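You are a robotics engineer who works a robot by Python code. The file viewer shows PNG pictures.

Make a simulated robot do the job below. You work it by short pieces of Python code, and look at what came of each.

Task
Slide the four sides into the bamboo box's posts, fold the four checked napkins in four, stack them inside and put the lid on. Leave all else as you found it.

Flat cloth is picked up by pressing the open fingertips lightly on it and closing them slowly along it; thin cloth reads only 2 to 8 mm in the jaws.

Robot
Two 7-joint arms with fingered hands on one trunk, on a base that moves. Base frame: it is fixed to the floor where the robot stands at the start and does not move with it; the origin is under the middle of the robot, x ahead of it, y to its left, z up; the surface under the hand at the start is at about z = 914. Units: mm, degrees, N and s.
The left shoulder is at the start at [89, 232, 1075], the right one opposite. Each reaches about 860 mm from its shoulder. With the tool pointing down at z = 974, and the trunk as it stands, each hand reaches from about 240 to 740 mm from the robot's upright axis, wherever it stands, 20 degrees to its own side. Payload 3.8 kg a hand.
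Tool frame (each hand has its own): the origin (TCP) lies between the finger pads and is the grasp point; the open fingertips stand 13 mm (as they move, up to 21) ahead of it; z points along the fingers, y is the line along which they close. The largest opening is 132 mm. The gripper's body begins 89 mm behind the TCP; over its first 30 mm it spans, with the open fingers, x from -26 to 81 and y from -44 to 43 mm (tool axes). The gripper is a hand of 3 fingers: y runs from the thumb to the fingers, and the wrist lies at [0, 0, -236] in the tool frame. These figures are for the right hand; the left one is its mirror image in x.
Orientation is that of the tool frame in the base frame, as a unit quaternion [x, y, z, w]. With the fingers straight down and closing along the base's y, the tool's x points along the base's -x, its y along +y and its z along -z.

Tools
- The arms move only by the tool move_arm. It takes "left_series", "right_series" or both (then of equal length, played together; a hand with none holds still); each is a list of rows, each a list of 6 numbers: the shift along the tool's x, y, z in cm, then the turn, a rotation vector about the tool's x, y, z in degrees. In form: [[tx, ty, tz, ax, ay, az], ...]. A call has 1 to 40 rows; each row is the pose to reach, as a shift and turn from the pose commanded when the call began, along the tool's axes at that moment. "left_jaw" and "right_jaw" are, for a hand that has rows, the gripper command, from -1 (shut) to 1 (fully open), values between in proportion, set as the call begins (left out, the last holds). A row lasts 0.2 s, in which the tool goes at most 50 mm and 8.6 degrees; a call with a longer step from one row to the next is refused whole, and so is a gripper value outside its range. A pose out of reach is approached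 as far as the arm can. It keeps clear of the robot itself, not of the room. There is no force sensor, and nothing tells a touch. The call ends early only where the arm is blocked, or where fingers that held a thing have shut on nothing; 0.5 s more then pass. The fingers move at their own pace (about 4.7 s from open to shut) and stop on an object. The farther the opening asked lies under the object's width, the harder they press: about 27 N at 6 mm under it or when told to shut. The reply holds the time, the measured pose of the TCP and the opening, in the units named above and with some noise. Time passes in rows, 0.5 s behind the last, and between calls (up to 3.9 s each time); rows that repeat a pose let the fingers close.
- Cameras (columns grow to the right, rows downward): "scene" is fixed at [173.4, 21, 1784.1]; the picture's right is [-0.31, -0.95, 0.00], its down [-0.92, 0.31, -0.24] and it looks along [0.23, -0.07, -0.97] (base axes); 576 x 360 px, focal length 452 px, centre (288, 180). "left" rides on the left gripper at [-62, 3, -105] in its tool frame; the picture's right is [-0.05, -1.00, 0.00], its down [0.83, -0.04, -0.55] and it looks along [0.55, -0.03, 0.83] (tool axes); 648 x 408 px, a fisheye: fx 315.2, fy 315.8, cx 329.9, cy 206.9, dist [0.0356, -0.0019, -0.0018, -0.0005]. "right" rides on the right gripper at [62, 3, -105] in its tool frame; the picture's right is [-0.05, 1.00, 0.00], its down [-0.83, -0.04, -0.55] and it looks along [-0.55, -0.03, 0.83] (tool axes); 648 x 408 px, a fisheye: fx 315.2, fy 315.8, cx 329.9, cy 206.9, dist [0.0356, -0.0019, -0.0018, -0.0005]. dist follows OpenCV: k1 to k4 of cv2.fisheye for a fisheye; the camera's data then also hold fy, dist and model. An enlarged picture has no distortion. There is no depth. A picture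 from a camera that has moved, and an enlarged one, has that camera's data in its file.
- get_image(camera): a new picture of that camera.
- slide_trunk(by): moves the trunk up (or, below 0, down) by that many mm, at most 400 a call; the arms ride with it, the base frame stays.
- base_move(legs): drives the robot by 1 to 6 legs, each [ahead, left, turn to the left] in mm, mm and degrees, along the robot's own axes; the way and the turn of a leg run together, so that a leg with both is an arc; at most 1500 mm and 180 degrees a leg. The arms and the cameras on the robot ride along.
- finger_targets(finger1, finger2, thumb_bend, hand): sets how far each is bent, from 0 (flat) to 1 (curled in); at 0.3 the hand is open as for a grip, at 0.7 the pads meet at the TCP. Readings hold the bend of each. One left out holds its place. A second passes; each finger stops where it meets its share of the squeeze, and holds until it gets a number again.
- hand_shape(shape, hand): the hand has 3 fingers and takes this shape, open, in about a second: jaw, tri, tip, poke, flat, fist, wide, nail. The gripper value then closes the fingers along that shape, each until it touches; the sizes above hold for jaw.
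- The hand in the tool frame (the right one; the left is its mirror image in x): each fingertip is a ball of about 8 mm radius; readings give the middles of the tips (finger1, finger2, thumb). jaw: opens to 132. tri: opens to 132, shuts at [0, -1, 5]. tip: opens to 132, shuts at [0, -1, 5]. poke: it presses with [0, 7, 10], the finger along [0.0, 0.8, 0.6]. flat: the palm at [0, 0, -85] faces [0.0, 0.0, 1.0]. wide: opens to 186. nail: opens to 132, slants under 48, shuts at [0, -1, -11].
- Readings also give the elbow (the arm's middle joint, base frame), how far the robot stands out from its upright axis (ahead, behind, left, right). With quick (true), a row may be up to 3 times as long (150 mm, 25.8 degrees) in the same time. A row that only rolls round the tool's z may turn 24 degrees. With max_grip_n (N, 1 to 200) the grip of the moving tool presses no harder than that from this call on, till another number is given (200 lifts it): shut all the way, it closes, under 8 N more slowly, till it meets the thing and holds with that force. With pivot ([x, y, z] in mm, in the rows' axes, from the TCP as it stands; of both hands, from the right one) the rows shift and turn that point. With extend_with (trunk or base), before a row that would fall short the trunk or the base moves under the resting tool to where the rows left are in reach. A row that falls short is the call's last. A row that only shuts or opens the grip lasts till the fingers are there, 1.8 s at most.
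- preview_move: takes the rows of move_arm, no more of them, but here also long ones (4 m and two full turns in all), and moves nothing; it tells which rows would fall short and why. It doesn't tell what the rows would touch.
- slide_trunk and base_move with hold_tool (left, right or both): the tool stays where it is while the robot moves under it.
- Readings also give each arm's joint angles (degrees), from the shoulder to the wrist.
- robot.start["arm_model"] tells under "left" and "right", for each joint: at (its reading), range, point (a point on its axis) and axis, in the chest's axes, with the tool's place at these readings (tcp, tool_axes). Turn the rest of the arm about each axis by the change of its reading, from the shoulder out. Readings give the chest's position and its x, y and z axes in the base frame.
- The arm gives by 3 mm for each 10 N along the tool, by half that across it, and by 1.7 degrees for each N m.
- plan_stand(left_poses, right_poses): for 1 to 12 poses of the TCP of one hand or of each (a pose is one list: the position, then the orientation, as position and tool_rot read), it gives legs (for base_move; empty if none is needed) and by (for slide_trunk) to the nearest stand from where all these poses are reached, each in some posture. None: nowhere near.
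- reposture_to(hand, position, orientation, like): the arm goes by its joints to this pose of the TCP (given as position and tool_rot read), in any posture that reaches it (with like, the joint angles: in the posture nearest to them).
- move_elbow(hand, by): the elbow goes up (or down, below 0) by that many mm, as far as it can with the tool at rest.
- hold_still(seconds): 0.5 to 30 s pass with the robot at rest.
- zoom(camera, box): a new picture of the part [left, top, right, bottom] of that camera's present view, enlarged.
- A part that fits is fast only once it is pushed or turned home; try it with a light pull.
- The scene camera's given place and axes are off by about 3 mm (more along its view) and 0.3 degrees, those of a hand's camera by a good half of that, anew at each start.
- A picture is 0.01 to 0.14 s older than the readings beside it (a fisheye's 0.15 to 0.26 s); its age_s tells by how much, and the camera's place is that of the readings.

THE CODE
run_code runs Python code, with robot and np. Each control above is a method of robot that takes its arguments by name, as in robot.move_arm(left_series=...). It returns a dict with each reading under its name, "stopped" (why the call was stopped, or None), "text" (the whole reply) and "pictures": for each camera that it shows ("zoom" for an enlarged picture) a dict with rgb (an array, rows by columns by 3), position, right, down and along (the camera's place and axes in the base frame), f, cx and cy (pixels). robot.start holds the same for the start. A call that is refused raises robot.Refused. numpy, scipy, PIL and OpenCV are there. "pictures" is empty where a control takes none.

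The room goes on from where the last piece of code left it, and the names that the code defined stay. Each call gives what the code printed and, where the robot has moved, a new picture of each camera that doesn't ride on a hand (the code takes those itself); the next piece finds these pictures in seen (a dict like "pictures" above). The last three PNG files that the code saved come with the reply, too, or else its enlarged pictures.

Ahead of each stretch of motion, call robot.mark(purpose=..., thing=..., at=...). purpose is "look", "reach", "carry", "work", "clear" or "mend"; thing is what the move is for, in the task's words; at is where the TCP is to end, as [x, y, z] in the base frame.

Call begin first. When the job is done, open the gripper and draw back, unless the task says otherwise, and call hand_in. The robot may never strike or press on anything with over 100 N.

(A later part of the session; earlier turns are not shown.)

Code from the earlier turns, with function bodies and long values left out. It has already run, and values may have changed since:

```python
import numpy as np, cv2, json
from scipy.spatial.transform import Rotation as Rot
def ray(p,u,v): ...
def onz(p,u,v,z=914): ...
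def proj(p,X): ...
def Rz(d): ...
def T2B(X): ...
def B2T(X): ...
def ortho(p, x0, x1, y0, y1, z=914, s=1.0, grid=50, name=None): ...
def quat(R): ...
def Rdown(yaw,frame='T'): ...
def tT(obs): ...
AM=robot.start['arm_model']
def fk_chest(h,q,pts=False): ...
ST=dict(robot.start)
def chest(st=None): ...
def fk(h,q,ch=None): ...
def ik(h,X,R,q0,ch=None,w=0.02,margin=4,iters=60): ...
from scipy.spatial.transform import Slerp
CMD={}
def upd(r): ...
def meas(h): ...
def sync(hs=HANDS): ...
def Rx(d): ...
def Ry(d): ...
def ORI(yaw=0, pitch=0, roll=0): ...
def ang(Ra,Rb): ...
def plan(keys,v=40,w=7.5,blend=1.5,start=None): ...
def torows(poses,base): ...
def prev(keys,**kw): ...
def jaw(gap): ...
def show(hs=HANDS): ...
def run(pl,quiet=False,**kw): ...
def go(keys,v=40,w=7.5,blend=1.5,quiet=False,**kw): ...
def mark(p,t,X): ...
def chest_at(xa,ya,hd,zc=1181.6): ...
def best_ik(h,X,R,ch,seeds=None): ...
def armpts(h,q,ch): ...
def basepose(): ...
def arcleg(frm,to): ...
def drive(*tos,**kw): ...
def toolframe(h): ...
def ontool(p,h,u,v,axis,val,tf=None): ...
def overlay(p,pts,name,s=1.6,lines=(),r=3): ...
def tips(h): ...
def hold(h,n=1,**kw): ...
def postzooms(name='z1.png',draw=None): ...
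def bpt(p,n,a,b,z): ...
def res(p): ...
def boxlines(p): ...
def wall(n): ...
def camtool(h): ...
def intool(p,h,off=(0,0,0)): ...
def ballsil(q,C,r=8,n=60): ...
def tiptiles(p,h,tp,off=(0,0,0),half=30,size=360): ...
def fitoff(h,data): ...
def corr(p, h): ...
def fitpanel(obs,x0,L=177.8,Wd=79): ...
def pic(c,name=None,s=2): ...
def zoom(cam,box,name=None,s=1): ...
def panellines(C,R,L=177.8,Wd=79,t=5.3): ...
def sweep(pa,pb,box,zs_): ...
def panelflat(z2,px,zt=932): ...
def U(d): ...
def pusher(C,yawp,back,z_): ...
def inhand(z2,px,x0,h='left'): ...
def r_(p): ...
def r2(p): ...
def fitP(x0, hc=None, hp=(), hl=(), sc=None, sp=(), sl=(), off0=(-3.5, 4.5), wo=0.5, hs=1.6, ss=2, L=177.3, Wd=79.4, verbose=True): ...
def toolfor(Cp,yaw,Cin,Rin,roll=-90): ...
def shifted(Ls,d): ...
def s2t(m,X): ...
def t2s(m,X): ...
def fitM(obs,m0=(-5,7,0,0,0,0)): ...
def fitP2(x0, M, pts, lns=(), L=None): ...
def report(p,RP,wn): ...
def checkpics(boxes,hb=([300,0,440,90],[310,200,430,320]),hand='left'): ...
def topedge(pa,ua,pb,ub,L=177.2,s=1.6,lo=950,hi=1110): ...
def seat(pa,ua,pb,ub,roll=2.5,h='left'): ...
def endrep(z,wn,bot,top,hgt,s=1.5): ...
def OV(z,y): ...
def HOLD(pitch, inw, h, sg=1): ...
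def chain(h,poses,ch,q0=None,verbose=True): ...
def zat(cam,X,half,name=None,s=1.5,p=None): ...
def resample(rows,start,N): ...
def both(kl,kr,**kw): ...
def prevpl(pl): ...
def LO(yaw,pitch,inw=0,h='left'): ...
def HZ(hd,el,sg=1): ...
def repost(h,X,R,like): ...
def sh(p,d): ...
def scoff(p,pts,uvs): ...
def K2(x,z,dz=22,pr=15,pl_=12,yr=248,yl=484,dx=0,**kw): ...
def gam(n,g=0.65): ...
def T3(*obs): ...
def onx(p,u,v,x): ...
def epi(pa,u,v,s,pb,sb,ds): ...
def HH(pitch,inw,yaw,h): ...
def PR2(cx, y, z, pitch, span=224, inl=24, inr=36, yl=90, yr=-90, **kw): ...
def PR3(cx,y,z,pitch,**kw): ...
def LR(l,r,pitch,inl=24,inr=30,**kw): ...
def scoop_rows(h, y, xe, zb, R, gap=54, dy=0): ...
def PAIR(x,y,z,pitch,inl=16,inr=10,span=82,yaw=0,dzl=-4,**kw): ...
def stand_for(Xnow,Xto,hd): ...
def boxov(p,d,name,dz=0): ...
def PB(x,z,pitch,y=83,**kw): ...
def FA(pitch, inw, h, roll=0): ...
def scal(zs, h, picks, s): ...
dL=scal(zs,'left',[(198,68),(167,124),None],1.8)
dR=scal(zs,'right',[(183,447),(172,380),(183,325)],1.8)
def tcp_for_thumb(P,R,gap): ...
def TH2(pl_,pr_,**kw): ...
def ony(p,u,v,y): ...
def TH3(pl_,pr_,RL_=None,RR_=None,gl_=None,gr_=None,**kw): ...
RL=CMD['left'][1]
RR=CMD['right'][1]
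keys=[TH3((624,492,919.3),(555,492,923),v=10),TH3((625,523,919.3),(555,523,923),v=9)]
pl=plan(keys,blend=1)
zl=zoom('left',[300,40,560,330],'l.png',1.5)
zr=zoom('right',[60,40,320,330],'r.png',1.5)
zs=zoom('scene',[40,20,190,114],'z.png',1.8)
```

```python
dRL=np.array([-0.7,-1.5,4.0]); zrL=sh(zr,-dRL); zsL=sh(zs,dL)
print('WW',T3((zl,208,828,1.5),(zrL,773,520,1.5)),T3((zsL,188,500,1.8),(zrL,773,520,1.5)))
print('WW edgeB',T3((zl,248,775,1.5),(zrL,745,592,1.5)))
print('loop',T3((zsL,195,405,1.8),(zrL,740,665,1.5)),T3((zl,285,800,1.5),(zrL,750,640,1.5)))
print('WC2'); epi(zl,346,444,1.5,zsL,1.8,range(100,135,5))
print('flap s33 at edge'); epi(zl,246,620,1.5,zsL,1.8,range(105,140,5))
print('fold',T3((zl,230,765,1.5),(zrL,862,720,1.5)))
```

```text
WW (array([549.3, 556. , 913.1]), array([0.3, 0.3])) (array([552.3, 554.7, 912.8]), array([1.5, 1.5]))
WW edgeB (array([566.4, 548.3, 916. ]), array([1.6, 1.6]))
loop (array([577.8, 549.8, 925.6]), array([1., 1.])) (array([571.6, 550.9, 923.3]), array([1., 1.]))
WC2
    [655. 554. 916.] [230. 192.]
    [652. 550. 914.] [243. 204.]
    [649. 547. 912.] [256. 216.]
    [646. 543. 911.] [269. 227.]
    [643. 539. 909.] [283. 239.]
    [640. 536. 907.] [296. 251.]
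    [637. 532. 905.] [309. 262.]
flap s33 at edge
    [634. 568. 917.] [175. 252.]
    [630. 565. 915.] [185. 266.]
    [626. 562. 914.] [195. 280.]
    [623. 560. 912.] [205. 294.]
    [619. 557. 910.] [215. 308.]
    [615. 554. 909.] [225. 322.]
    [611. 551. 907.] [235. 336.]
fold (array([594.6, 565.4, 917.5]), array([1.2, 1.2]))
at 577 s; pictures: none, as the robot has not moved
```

```python
r=run(plan([TH3((627,529,919.5),(556,529.5,923.3),v=6)],blend=0.5),quiet=True)
def close_rows(h,P0,P1,Ra,Rb_,g0,N,nrot):
    sl=Slerp([0,1],Rot.from_matrix([Ra,Rb_])); rows=[]
    for i in range(1,N+1):
        gp=max(-4,g0-5.5*i); t=min(1,i/nrot); R=sl(t).as_matrix(); P=np.array(P0)+(np.array(P1)-np.array(P0))*min(1,i/5)
        rows.append((tcp_for_thumb(P,R,gp),R))
    return rows
N=21
pl={'left':close_rows('left',(627,529,921),(630,535.5,925),RL,FA(72,16,'left'),80,N,9),'right':close_rows('right',(556,529.5,925),(557,535.5,929),RR,FA(72,14,'right'),104,N,12)}
if prevpl(pl):
    mark('reach','purple napkin',pl['right'][-1][0]); r=run(pl,left_jaw=-1,right_jaw=-1,max_grip_n=15); print(ST['left_fingertips'],ST['right_fingertips'])
```

```text
21 rows: every row is in reach
left T [630.8 541.  920.2] err [-0.3 -0.2  0.5] aerr 0.4 gap 12.0 q [ 61  39 -79 116 -15 -72 -84] elb [ 991.  781. 1040.]
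right T [556.  541.3 923.2] err [ 0.  -0.  -0.5] aerr 0.1 gap 26.8 q [ 77  47 -99 120 -14 -75 -65] elb [ 230.  759. 1126.]
[[-12.1, -11.2, 0.1], [12.1, -9.6, -0.7], [0.0, -21.8, 1.2]] [[11.7, -3.6, 0.7], [-12.3, -4.2, 2.3], [-0.1, -40.6, 4.6]]
at 582 s; pictures: scene
```

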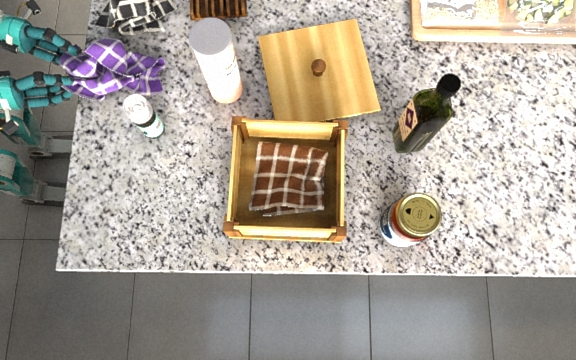

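```python
zl=zoom('left',[240,70,480,310],'l.png',1.5); gam('l.png',0.7); zr=zoom('right',[150,70,390,310],'r.png',1.5); gam('r.png',0.7)
zs=zoom('scene',[30,25,170,113],'z.png',1.8)
print(tips('left'),tips('right'),ST['right_bend'],ST['left_bend'])
```

```text
[array([642.4, 534.2, 929.7]), array([619.4, 541.8, 930.6]), array([630.5, 533.1, 940.5])] [array([544.9, 536.8, 925.5]), array([568.5, 540.7, 927.4]), array([557.3, 524.5, 960.5])] [0.75, 0.75, 0.5] [0.78, 0.78, 0.58]
at 587 s; pictures: l.png, r.png, z.png
```

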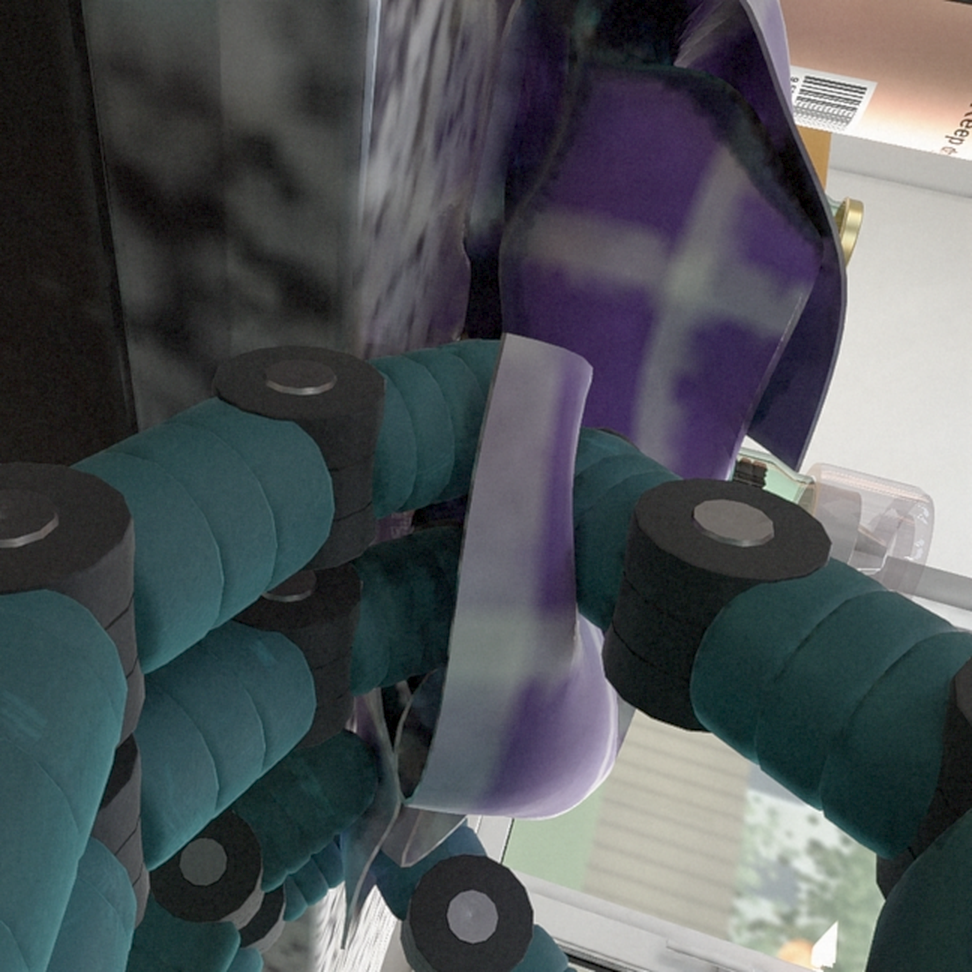

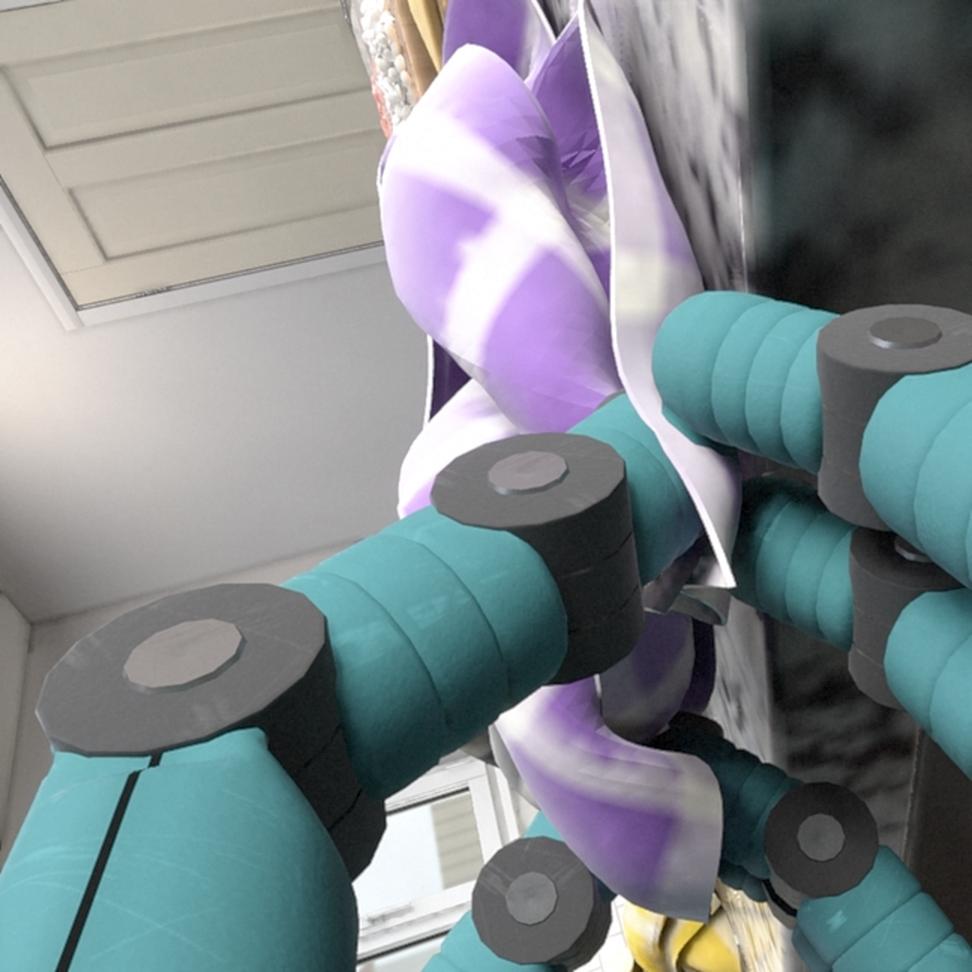

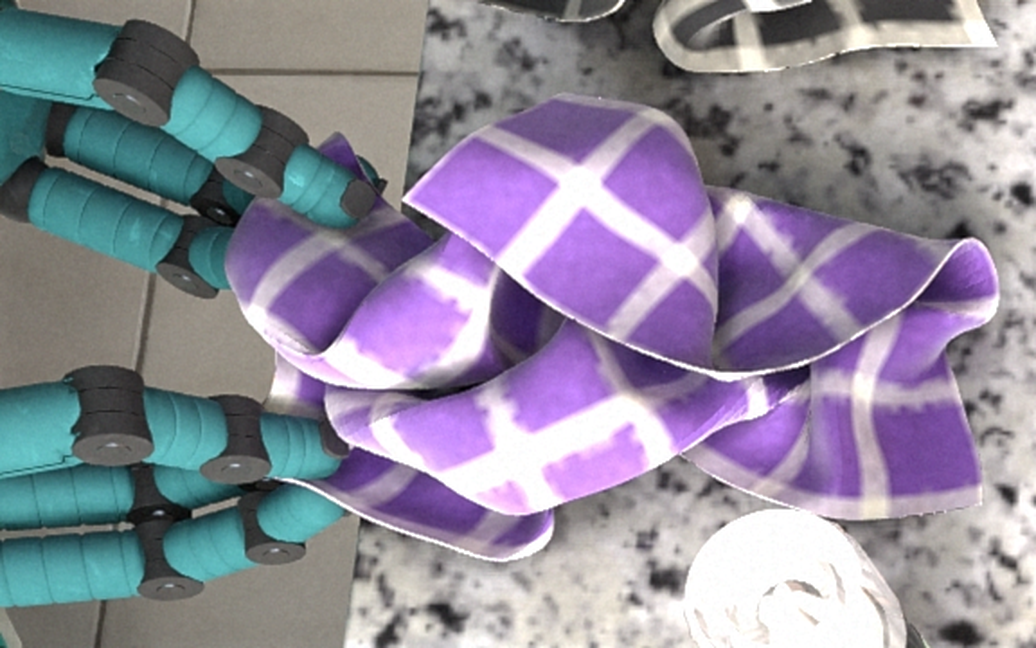

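```python
keys=[dict(left=((632,546,965),FA(68,18,'left')),right=((553,546,968),FA(68,16,'right')),v=14),
      dict(left=((655,555,1080),FA(55,22,'left')),right=((530,555,1083),FA(55,22,'right')),v=24),
      dict(left=((692,560,1220),FA(38,26,'left')),right=((492,560,1223),FA(38,26,'right')))]
pl=plan(keys,v=28,w=6)
if prevpl(pl):
    mark('work','purple napkin',(492,560,1223)); r=run(pl); print(ST['left_fingertips'],ST['right_fingertips'])
```

```text
15 rows: every row is in reach
left T [ 692.6  559.3 1220.5] err [ 0.6 -0.7  0.5] aerr 0.2 gap 9.0 q [  97   64  -49  111   86  -74 -115] elb [1054.  789. 1273.]
right T [ 490.6  561.  1222.6] err [-1.4  1.  -0.4] aerr 0.1 gap 0.0 q [ 124   81  -89  113  104  -51 -126] elb [ 153.  874. 1358.]
[[-11.2, 1.4, 4.1], [12.0, 1.2, 3.6], [0.2, -22.9, 4.2]] [[11.4, -2.4, 3.8], [-11.8, 2.2, 6.6], [0.4, -8.6, 4.5]]
at 590 s; pictures: scene
```

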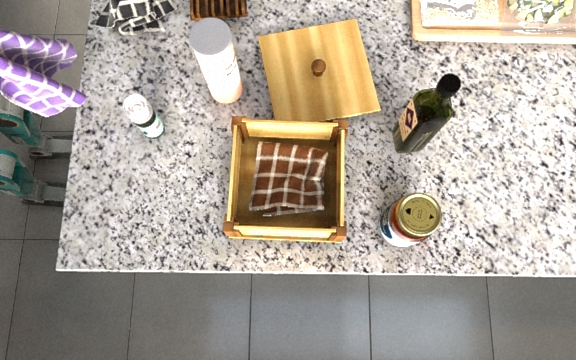

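```python
pL=pic('left','l.png',1.5); gam('l.png',0.75); pr=pic('right','r.png',1.5); gam('r.png',0.75)
zs=zoom('scene',[0,10,170,130],'z.png',1.8)
```

```text
at 596 s; pictures: l.png, r.png, z.png
```

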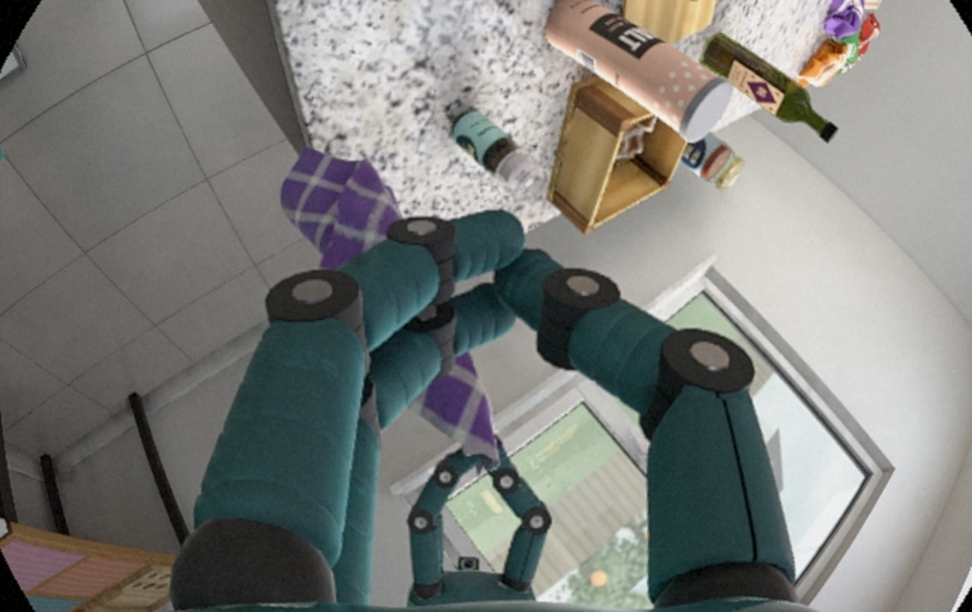

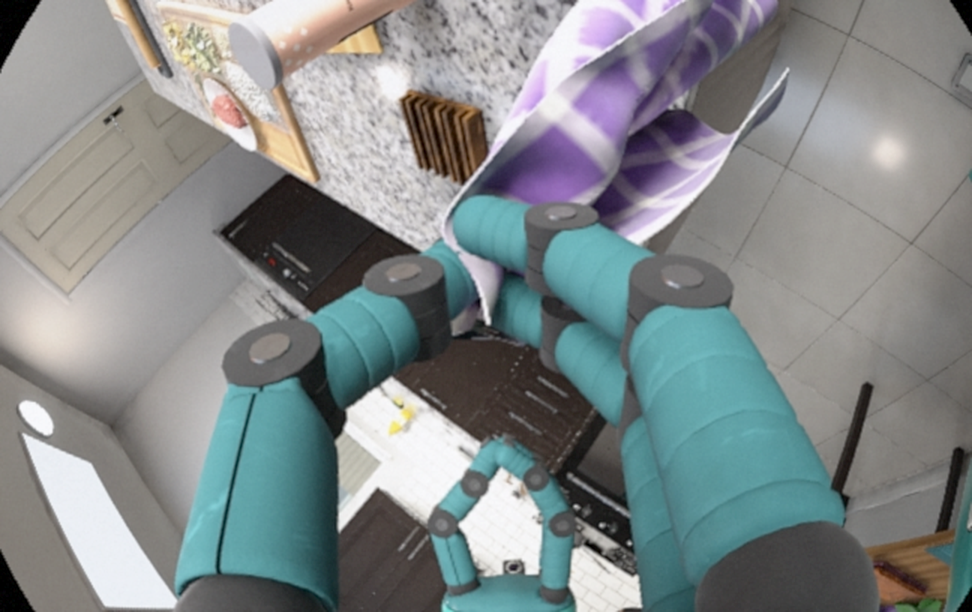

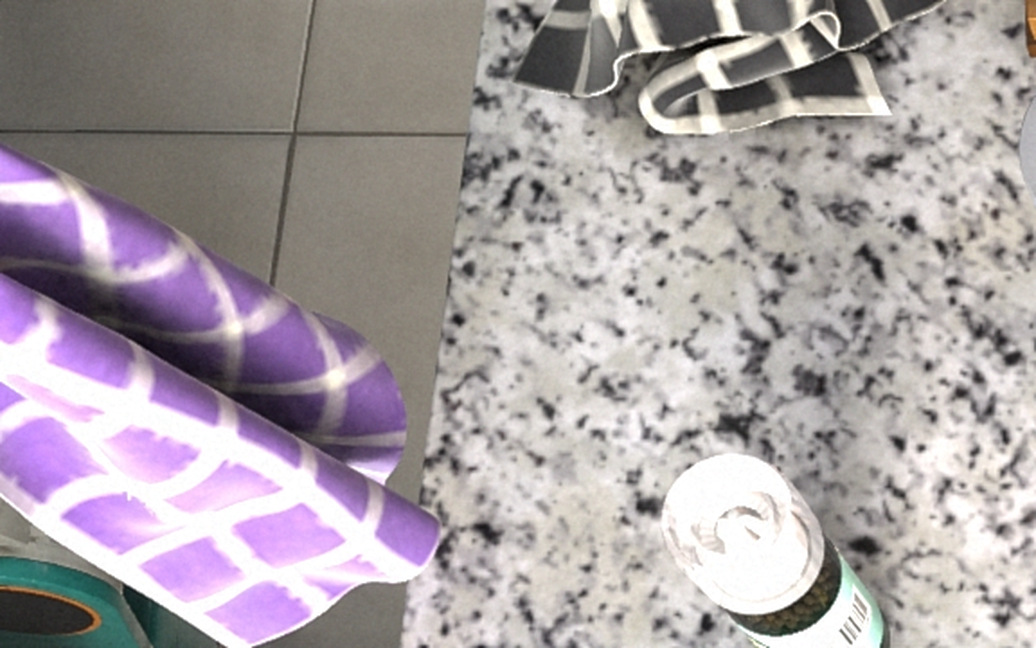

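```python
show(); print(basepose()); print(ST.keys())
```

```text
left T [ 692.6  559.3 1220.5] err [ 0.6 -0.7  0.5] aerr 0.2 gap 9.0 q [  97   64  -49  111   86  -74 -115] elb [1054.  789. 1273.]
right T [ 490.6  561.  1222.6] err [-1.4  1.  -0.4] aerr 0.1 gap 0.0 q [ 124   81  -89  113  104  -51 -126] elb [ 153.  874. 1358.]
(np.float64(622.3644500143131), np.float64(1063.5198217985321), -89.94999999999999)
dict_keys(['stopped', 'text', 't', 'left_position', 'left_tool_rot', 'left_finger_gap', 'left_shape', 'left_bend', 'left_fingertips', 'left_joint angles', 'left_elbow', 'right_position', 'right_tool_rot', 'right_finger_gap', 'right_shape', 'right_bend', 'right_fingertips', 'right_joint angles', 'right_elbow', 'trunk travel left (down, up)', 'robot x, y, heading', 'stands out', 'chest position', 'chest axes', 'pictures', 'arm_model', "right joints allow a turn about the tool's z of", "left joints allow a turn about the tool's z of", 'taken', 'cut short', 'stopped in row 12 (left hand)', 'stopped in row 5 (left hand)', 'stopped in row 12 (right hand)'])
at 596 s; pictures: none, as the robot has not moved
```

```python
pl_=pic('left','l.png',1.6); pr_=pic('right','r.png',1.6); ps_=pic('scene','s.png',2); gam('l.png',0.8); gam('r.png',0.8)
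print(tips('left'),tips('right'))
```

```text
[array([ 700.9,  555.1, 1212.8]), array([ 680.3,  561.5, 1221.4]), array([ 690.7,  538.9, 1231.6])] [array([ 482. ,  553.9, 1217.4]), array([ 504.1,  562.2, 1220.7]), array([ 492.2,  551.6, 1224.6])]
at 597 s; pictures: s.png, l.png, r.png
```

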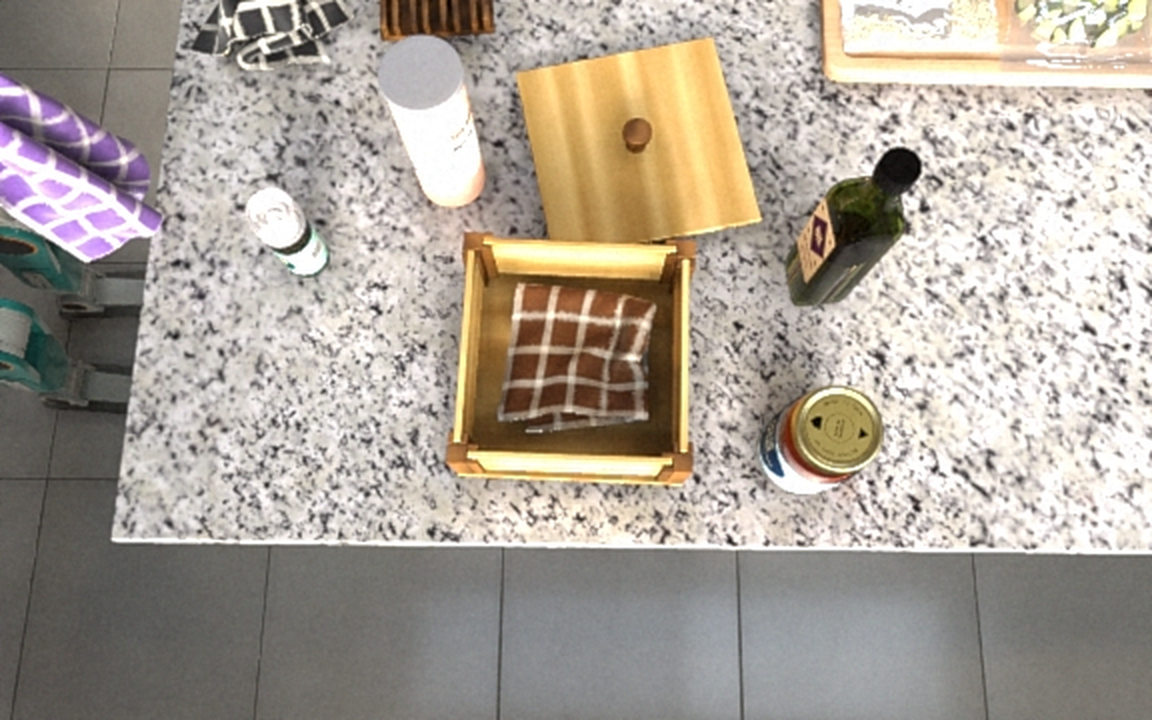

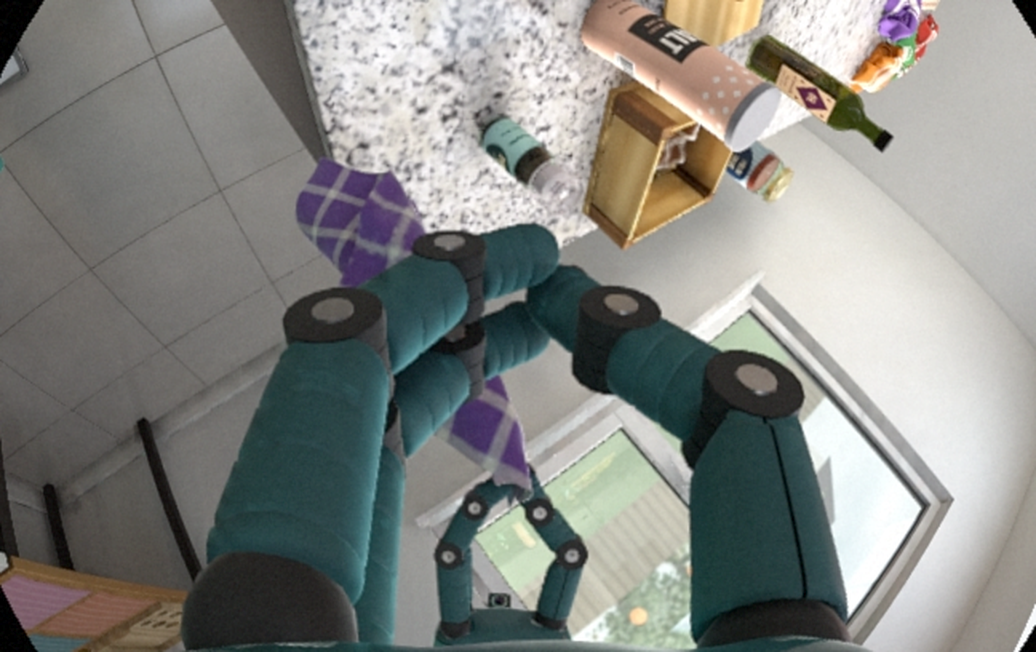

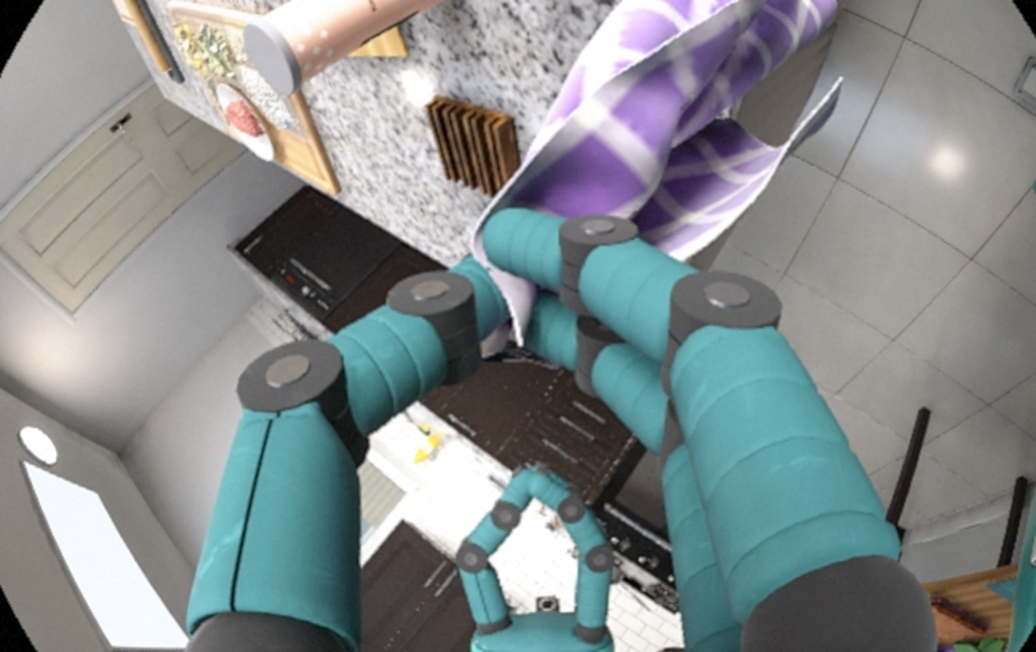

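```python
zl=zoom('left',[150,70,330,230],'l.png',1.5); zr=zoom('right',[360,0,560,190],'r.png',1.5); zs=zoom('scene',[0,20,190,140],'s.png',2)
print(zl['rgb'].shape,zr['rgb'].shape,zs['rgb'].shape)
```

```text
(648, 648, 3) (648, 648, 3) (360, 576, 3)
at 597 s; pictures: l.png, r.png, s.png
```

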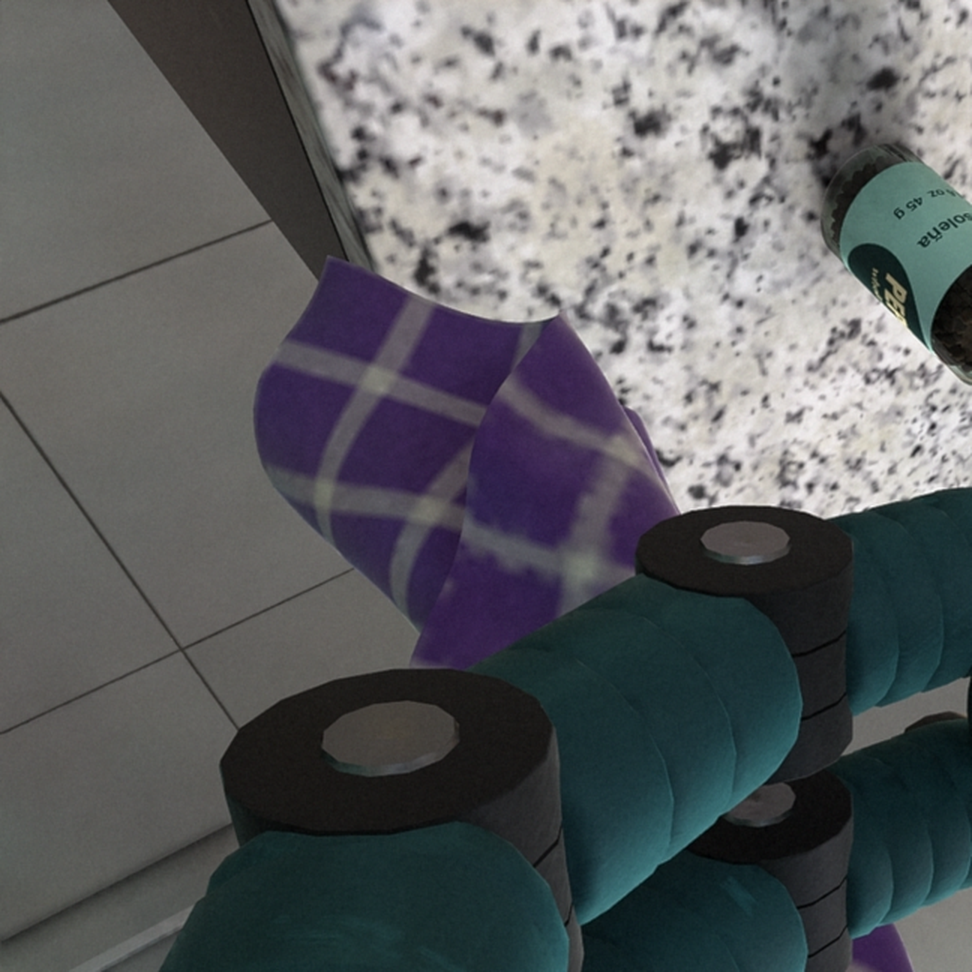

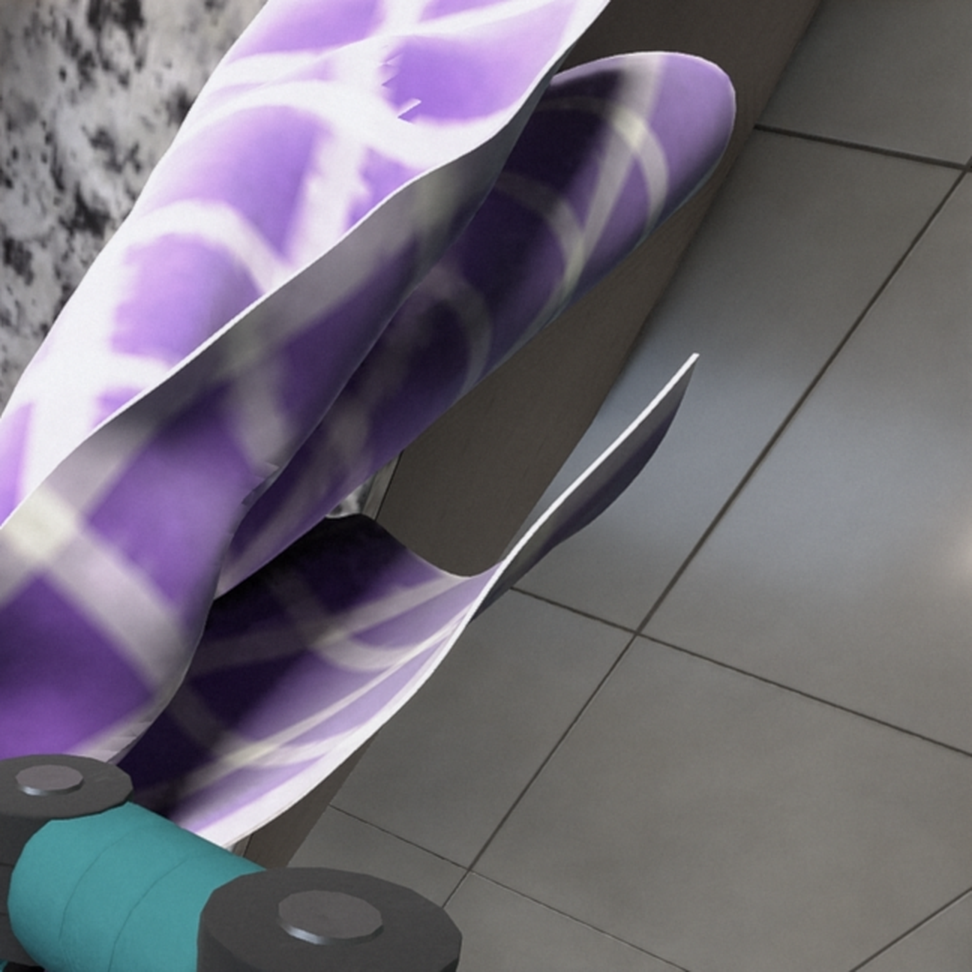

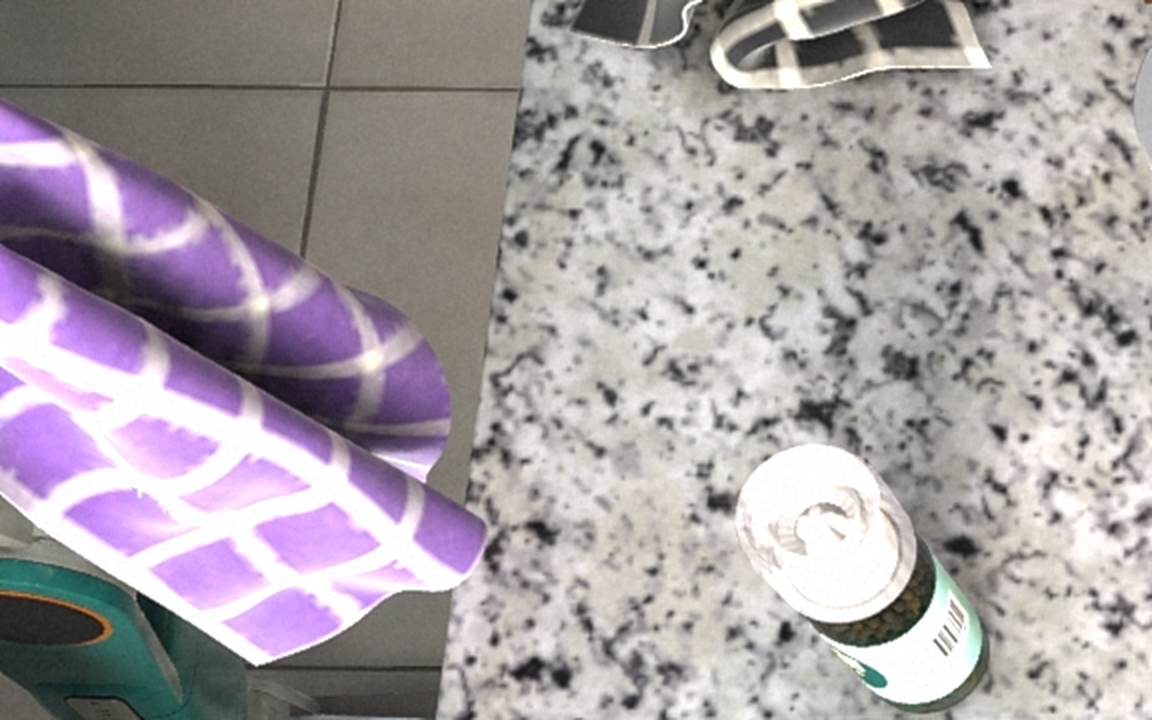

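```python
G=np.array([492,553,1222.])
c=zr['position']; 
for nm,(u,v) in dict(A=(697,355),e1=(600,462),e2=(503,562),e3=(440,668),e4=(340,760),e5=(225,845),b1=(470,575),b2=(365,515),b3=(660,440)).items():
    d=ray(zr,u/1.5,v/1.5); d/=np.linalg.norm(d)
    print(nm,[ (B2T(c+d*t).round().astype(int).tolist(), int(np.linalg.norm(B2T(c+d*t)-G)), (proj(pl_,c+d*t)*1.6).round().astype(int).tolist()) for t in (200,260,300,320,340)])
print('cam r',B2T(c),'cam l',B2T(zl['position']))
for u,v in [(258,665)]:
    d=ray(zs,u/2,v/2); d/=np.linalg.norm(d)
    for t in (940,960,980,1000,1020): X=B2T(zs['position']+d*t); print(X.round(),np.linalg.norm(X+dR-G).round())
print(dL,dR,dRL)
```

```text
A [([476, 602, 1092], 139, [361, 378]), ([501, 601, 1038], 190, [321, 305]), ([518, 600, 1001], 227, [297, 259]), ([526, 600, 983], 245, [286, 237]), ([534, 600, 965], 264, [276, 215])]
e1 [([489, 598, 1099], 130, [365, 374]), ([518, 596, 1047], 182, [325, 297]), ([537, 595, 1012], 219, [301, 247]), ([547, 594, 994], 237, [289, 222]), ([557, 593, 977], 256, [279, 199])]
e2 [([503, 593, 1108], 121, [373, 371]), ([536, 590, 1058], 173, [333, 288]), ([558, 587, 1024], 211, [308, 234]), ([569, 586, 1008], 229, [296, 207]), ([580, 585, 991], 249, [285, 181])]
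e3 [([517, 593, 1118], 114, [376, 373]), ([554, 589, 1071], 167, [334, 285]), ([579, 587, 1040], 204, [307, 226]), ([591, 586, 1024], 223, [295, 196]), ([604, 584, 1009], 243, [283, 167])]
e4 [([531, 586, 1131], 104, [391, 373]), ([573, 581, 1088], 158, [350, 279]), ([600, 577, 1060], 196, [324, 213]), ([614, 575, 1045], 215, [312, 179]), ([628, 573, 1031], 235, [300, 146])]
e5 [([545, 576, 1148], 93, [416, 376]), ([591, 567, 1110], 149, [382, 274]), ([621, 562, 1085], 188, [359, 200]), ([636, 559, 1072], 208, [348, 161]), ([652, 556, 1059], 227, [337, 123])]
b1 [([505, 590, 1110], 118, [378, 369]), ([539, 585, 1060], 171, [339, 285]), ([562, 582, 1028], 208, [315, 229]), ([573, 581, 1011], 227, [303, 201]), ([584, 579, 995], 246, [293, 175])]
b2 [([502, 571, 1110], 113, [404, 357]), ([534, 561, 1061], 166, [374, 272]), ([556, 554, 1028], 204, [355, 215]), ([567, 550, 1012], 223, [347, 188]), ([578, 547, 995], 242, [339, 161])]
b3 [([485, 604, 1097], 135, [358, 378]), ([513, 603, 1044], 186, [317, 303]), ([531, 603, 1008], 223, [292, 255]), ([541, 603, 990], 241, [280, 231]), ([550, 603, 973], 260, [269, 208])]
cam r [ 392.6  605.1 1274.2] cam l [ 797.5  605.8 1272.1]
[ 436.  524. 1006.] 224.0
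[442. 534. 990.] 238.0
[448. 543. 973.] 253.0
[453. 553. 957.] 269.0
[459. 562. 940.] 285.0
[-0.1 16.1  0. ] [-0.8 14.6  0. ] [-0.7 -1.5  4. ]
at 597 s; pictures: none, as the robot has not moved
```

```python
print(AM['left']['range'],AM['right']['range'])
for nm,(u,v,z) in dict(B=(258,665,973),b1=(330,632,970),b2=(400,592,965),b3=(470,580,955),b4=(487,530,950),m=(445,400,960)).items():
    print(nm,(B2T(onz(zs,u/2,v/2,z))+dR).round())
def AX(z,y):
    z=np.array(z,float); z/=np.linalg.norm(z); y=np.array(y,float); y-=z*(y@z); y/=np.linalg.norm(y); return np.array([np.cross(y,z),y,z]).T
def HZ(hd,el,up):
    # horizontal-ish approach heading hd, elevation el (deg, + = pointing up); up=+1: tool x up, -1: tool x down
    z=Rz(hd)@np.array([np.cos(np.radians(el)),0,np.sin(np.radians(el))]); y=Rz(hd)@np.array([0,-up,0.]); return AX(z,y)
print(HZ(-126,0,1).round(2))
ch=chest()
for up in (1,-1):
  for hd in (-110,-126,-145):
    for el in (0,-20):
        R=HZ(hd,el,up); sl=Slerp([0,1],Rot.from_matrix([CMD['left'][1],R]))
        o=chain('left',[CMD['left'],([560,640,1040],R)],ch,verbose=False); print(up,hd,el,round(ang(R,CMD['left'][1])),o[-1][0].round(),round(o[-1][1],1))
for a in (-40,-70,-100,-130):
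    o=chain('right',[CMD['right'],([490,560,1290],Rz(a)@CMD['right'][1])],ch,verbose=False); print(a,o[-1][0].round(),round(o[-1][1],1))
```

```text
[[-66.0, 170.0], [-23.0, 147.0], [-147.0, 147.0], [2.0, 144.0], [-164.0, 164.0], [-115.0, 115.0], [-172.0, 172.0]] [[-66.0, 170.0], [-23.0, 147.0], [-147.0, 147.0], [2.0, 144.0], [-164.0, 164.0], [-115.0, 115.0], [-172.0, 172.0]]
B [447. 558. 973.]
b1 [459. 538. 970.]
b2 [475. 520. 965.]
b3 [483. 503. 955.]
b4 [503. 502. 950.]
m [544. 517. 960.]
[[ 0.  -0.8 -0.6]
 [ 0.   0.6 -0.8]
 [ 1.   0.   0. ]]
1 -110 0 82 [ 12.  -3. -46. 128. -40. -51. -62.] 0.3
1 -110 -20 76 [  69.   26.  -69.  134.   -2. -101.  -13.] 0.0
1 -126 0 75 [ 34.  27. -53. 133. -24. -53. -36.] 0.0
1 -126 -20 66 [ 60.  35. -60. 137.   6. -78. -26.] 0.0
1 -145 0 71 [ 32.  34. -42. 129.  13. -28. -60.] 0.3
1 -145 -20 58 [ 55.  44. -50. 133.  28. -50. -48.] 0.2
-1 -110 0 118 [ 102.   22. -112.  130.  -10. -110. -146.] 0.2
-1 -110 -20 112 [ 107.   30. -100.  134.   17.  -95. -150.] 0.1
-1 -126 0 123 [  79.   41.  -95.  134.  -31.  -78. -167.] 3.3
-1 -126 -20 120 [  96.   44.  -94.  137.    5.  -74. -167.] 0.3
-1 -145 0 131 [  66.   53.  -80.  130.  -37.  -38. -167.] 2.2
-1 -145 -20 130 [  98.   55.  -99.  133.   -4.  -41. -167.] 0.2
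-40 [142.  66. -95. 108.  91. -76. -77.] 0.0
-70 [ 145.   50. -100.   96.   93.  -94.  -53.] 0.2
-100 [ 144.   35. -105.   73.  100. -109.  -38.] 0.2
-130 [ 149.   15. -142.   47.  133. -110.  -35.] 12.7
at 597 s; pictures: none, as the robot has not moved
```

```python
Rr=Rz(-70)@CMD['right'][1]; Gt=np.array([555,500,1288.])
Bx=Gt+np.array([-11,44,-249.]); Rl=HZ(-124,0,1); ap=Rl[:,2]
print(proj(ps_,T2B(Bx-dR)))
sl=Slerp([0,1],Rot.from_matrix([CMD['left'][1],Rl]))
kl=[dict(left=([670,625,1135],sl(0.5).as_matrix())),dict(left=(Bx-ap*62,Rl))]
kr=[dict(right=([500,555,1285],Rz(-20)@CMD['right'][1])),dict(right=(Gt,Rr))]
pl=both(kl,kr,v=22,w=6)
ok=prevpl(pl)
if ok:
    mark('mend','purple napkin',Bx-ap*62)
    run(pl,left_jaw=jaw(56))
```

```text
[38.9 67.4]
15 rows: every row is in reach
left T [ 578.8  594.4 1039.2] err [ 0.1 -1.   0.2] aerr 0.2 gap 55.8 q [ 33  27 -46 127 -18 -47 -39] elb [969. 886. 922.]
right T [ 553.6  501.3 1287.9] err [-1.4  1.3 -0.1] aerr 0.6 gap 0.0 q [ 140   35 -100   74   92  -91  -58] elb [ 390.  806. 1434.]
at 601 s; pictures: scene
```

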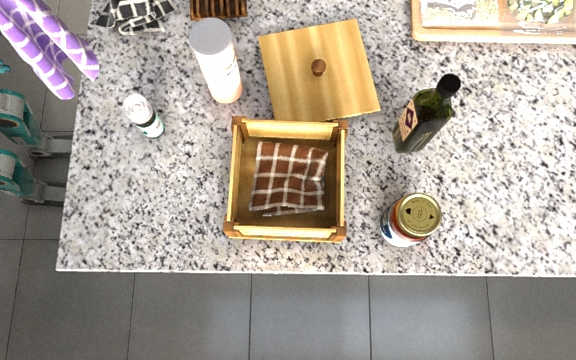

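```python
pl_=pic('left','l.png',1.6); pr_=pic('right','r.png',1.6); zs=zoom('scene',[0,0,190,120],'s.png',2); gam('l.png',0.7); gam('r.png',0.8)
```

```text
at 603 s; pictures: s.png, l.png, r.png
```

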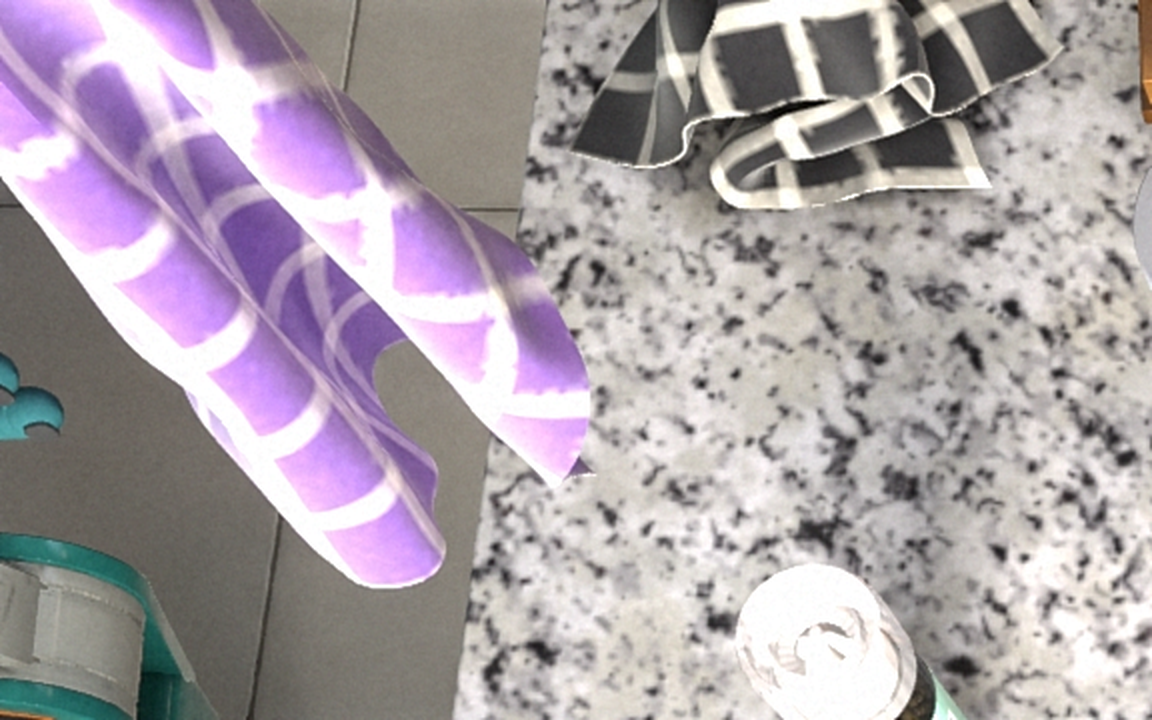

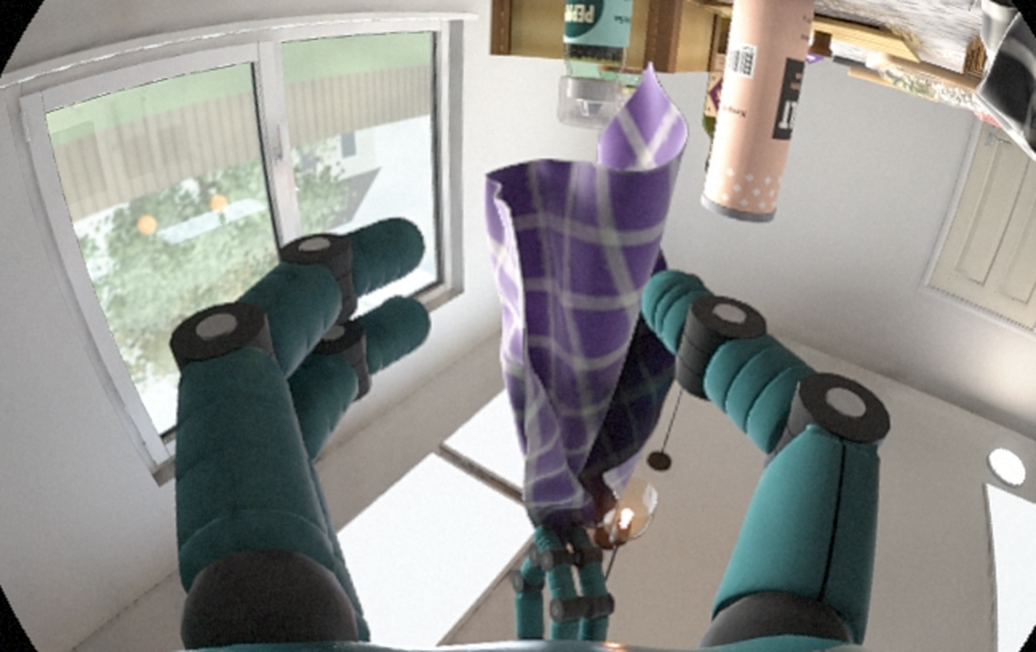

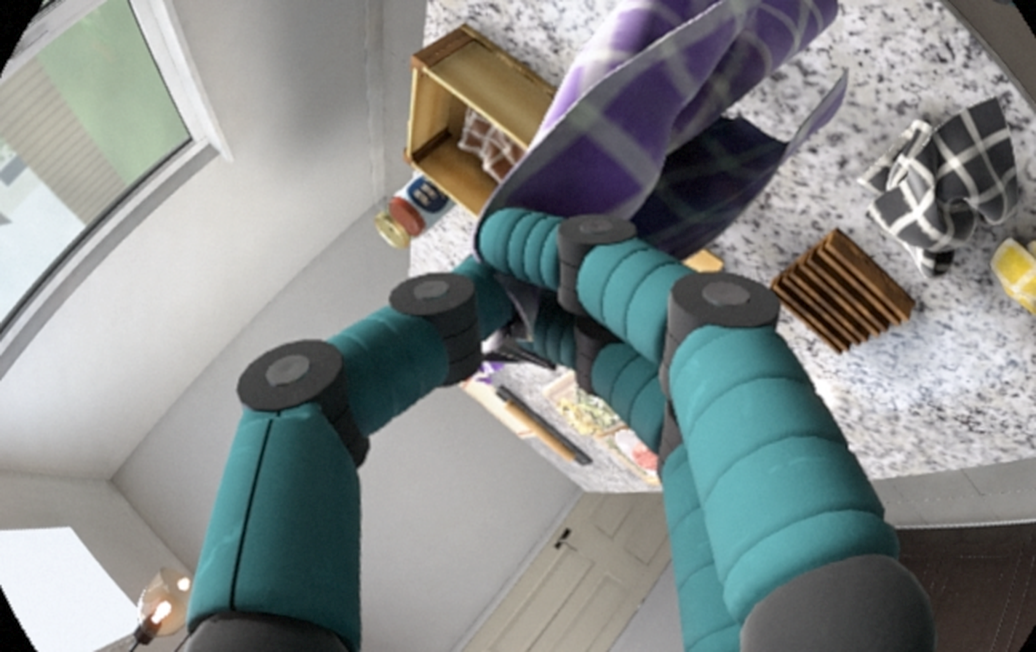

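```python
zl=zoom('left',[270,80,430,240],'l.png',1.5); gam('l.png',0.7); zs=zoom('scene',[0,40,96,100],'s.png',2)
epi(pl_,499,183,1.6,zs,2,[130,140,150,160,170,180,190,200,220])
print('bottom of turn'); epi(pl_,487,177,1.6,zs,2,[170,180,190,200,210,220,230,240])
print([ (proj(zs,T2B(t-dL))*2).round() for t in tips('left')])
```

```text
[ 562.  588. 1013.] [197. 307.]
    [ 556.  580. 1016.] [230. 332.]
    [ 550.  572. 1019.] [263. 357.]
    [ 545.  565. 1022.] [297. 383.]
    [ 539.  557. 1025.] [331. 408.]
    [ 533.  549. 1028.] [365. 434.]
    [ 527.  542. 1031.] [400. 460.]
    [ 522.  534. 1034.] [435. 487.]
    [ 510.  519. 1039.] [506. 540.]
bottom of turn
    [ 535.  559. 1023.] [321. 435.]
    [ 529.  551. 1026.] [355. 462.]
    [ 523.  544. 1029.] [389. 490.]
    [ 518.  536. 1031.] [423. 518.]
    [ 512.  529. 1034.] [458. 547.]
    [ 506.  521. 1037.] [493. 575.]
    [ 500.  514. 1040.] [529. 604.]
    [ 494.  506. 1043.] [564. 633.]
[array([ 88., 355.]), array([-11., 273.]), array([357., -45.])]
at 603 s; pictures: l.png, s.png
```

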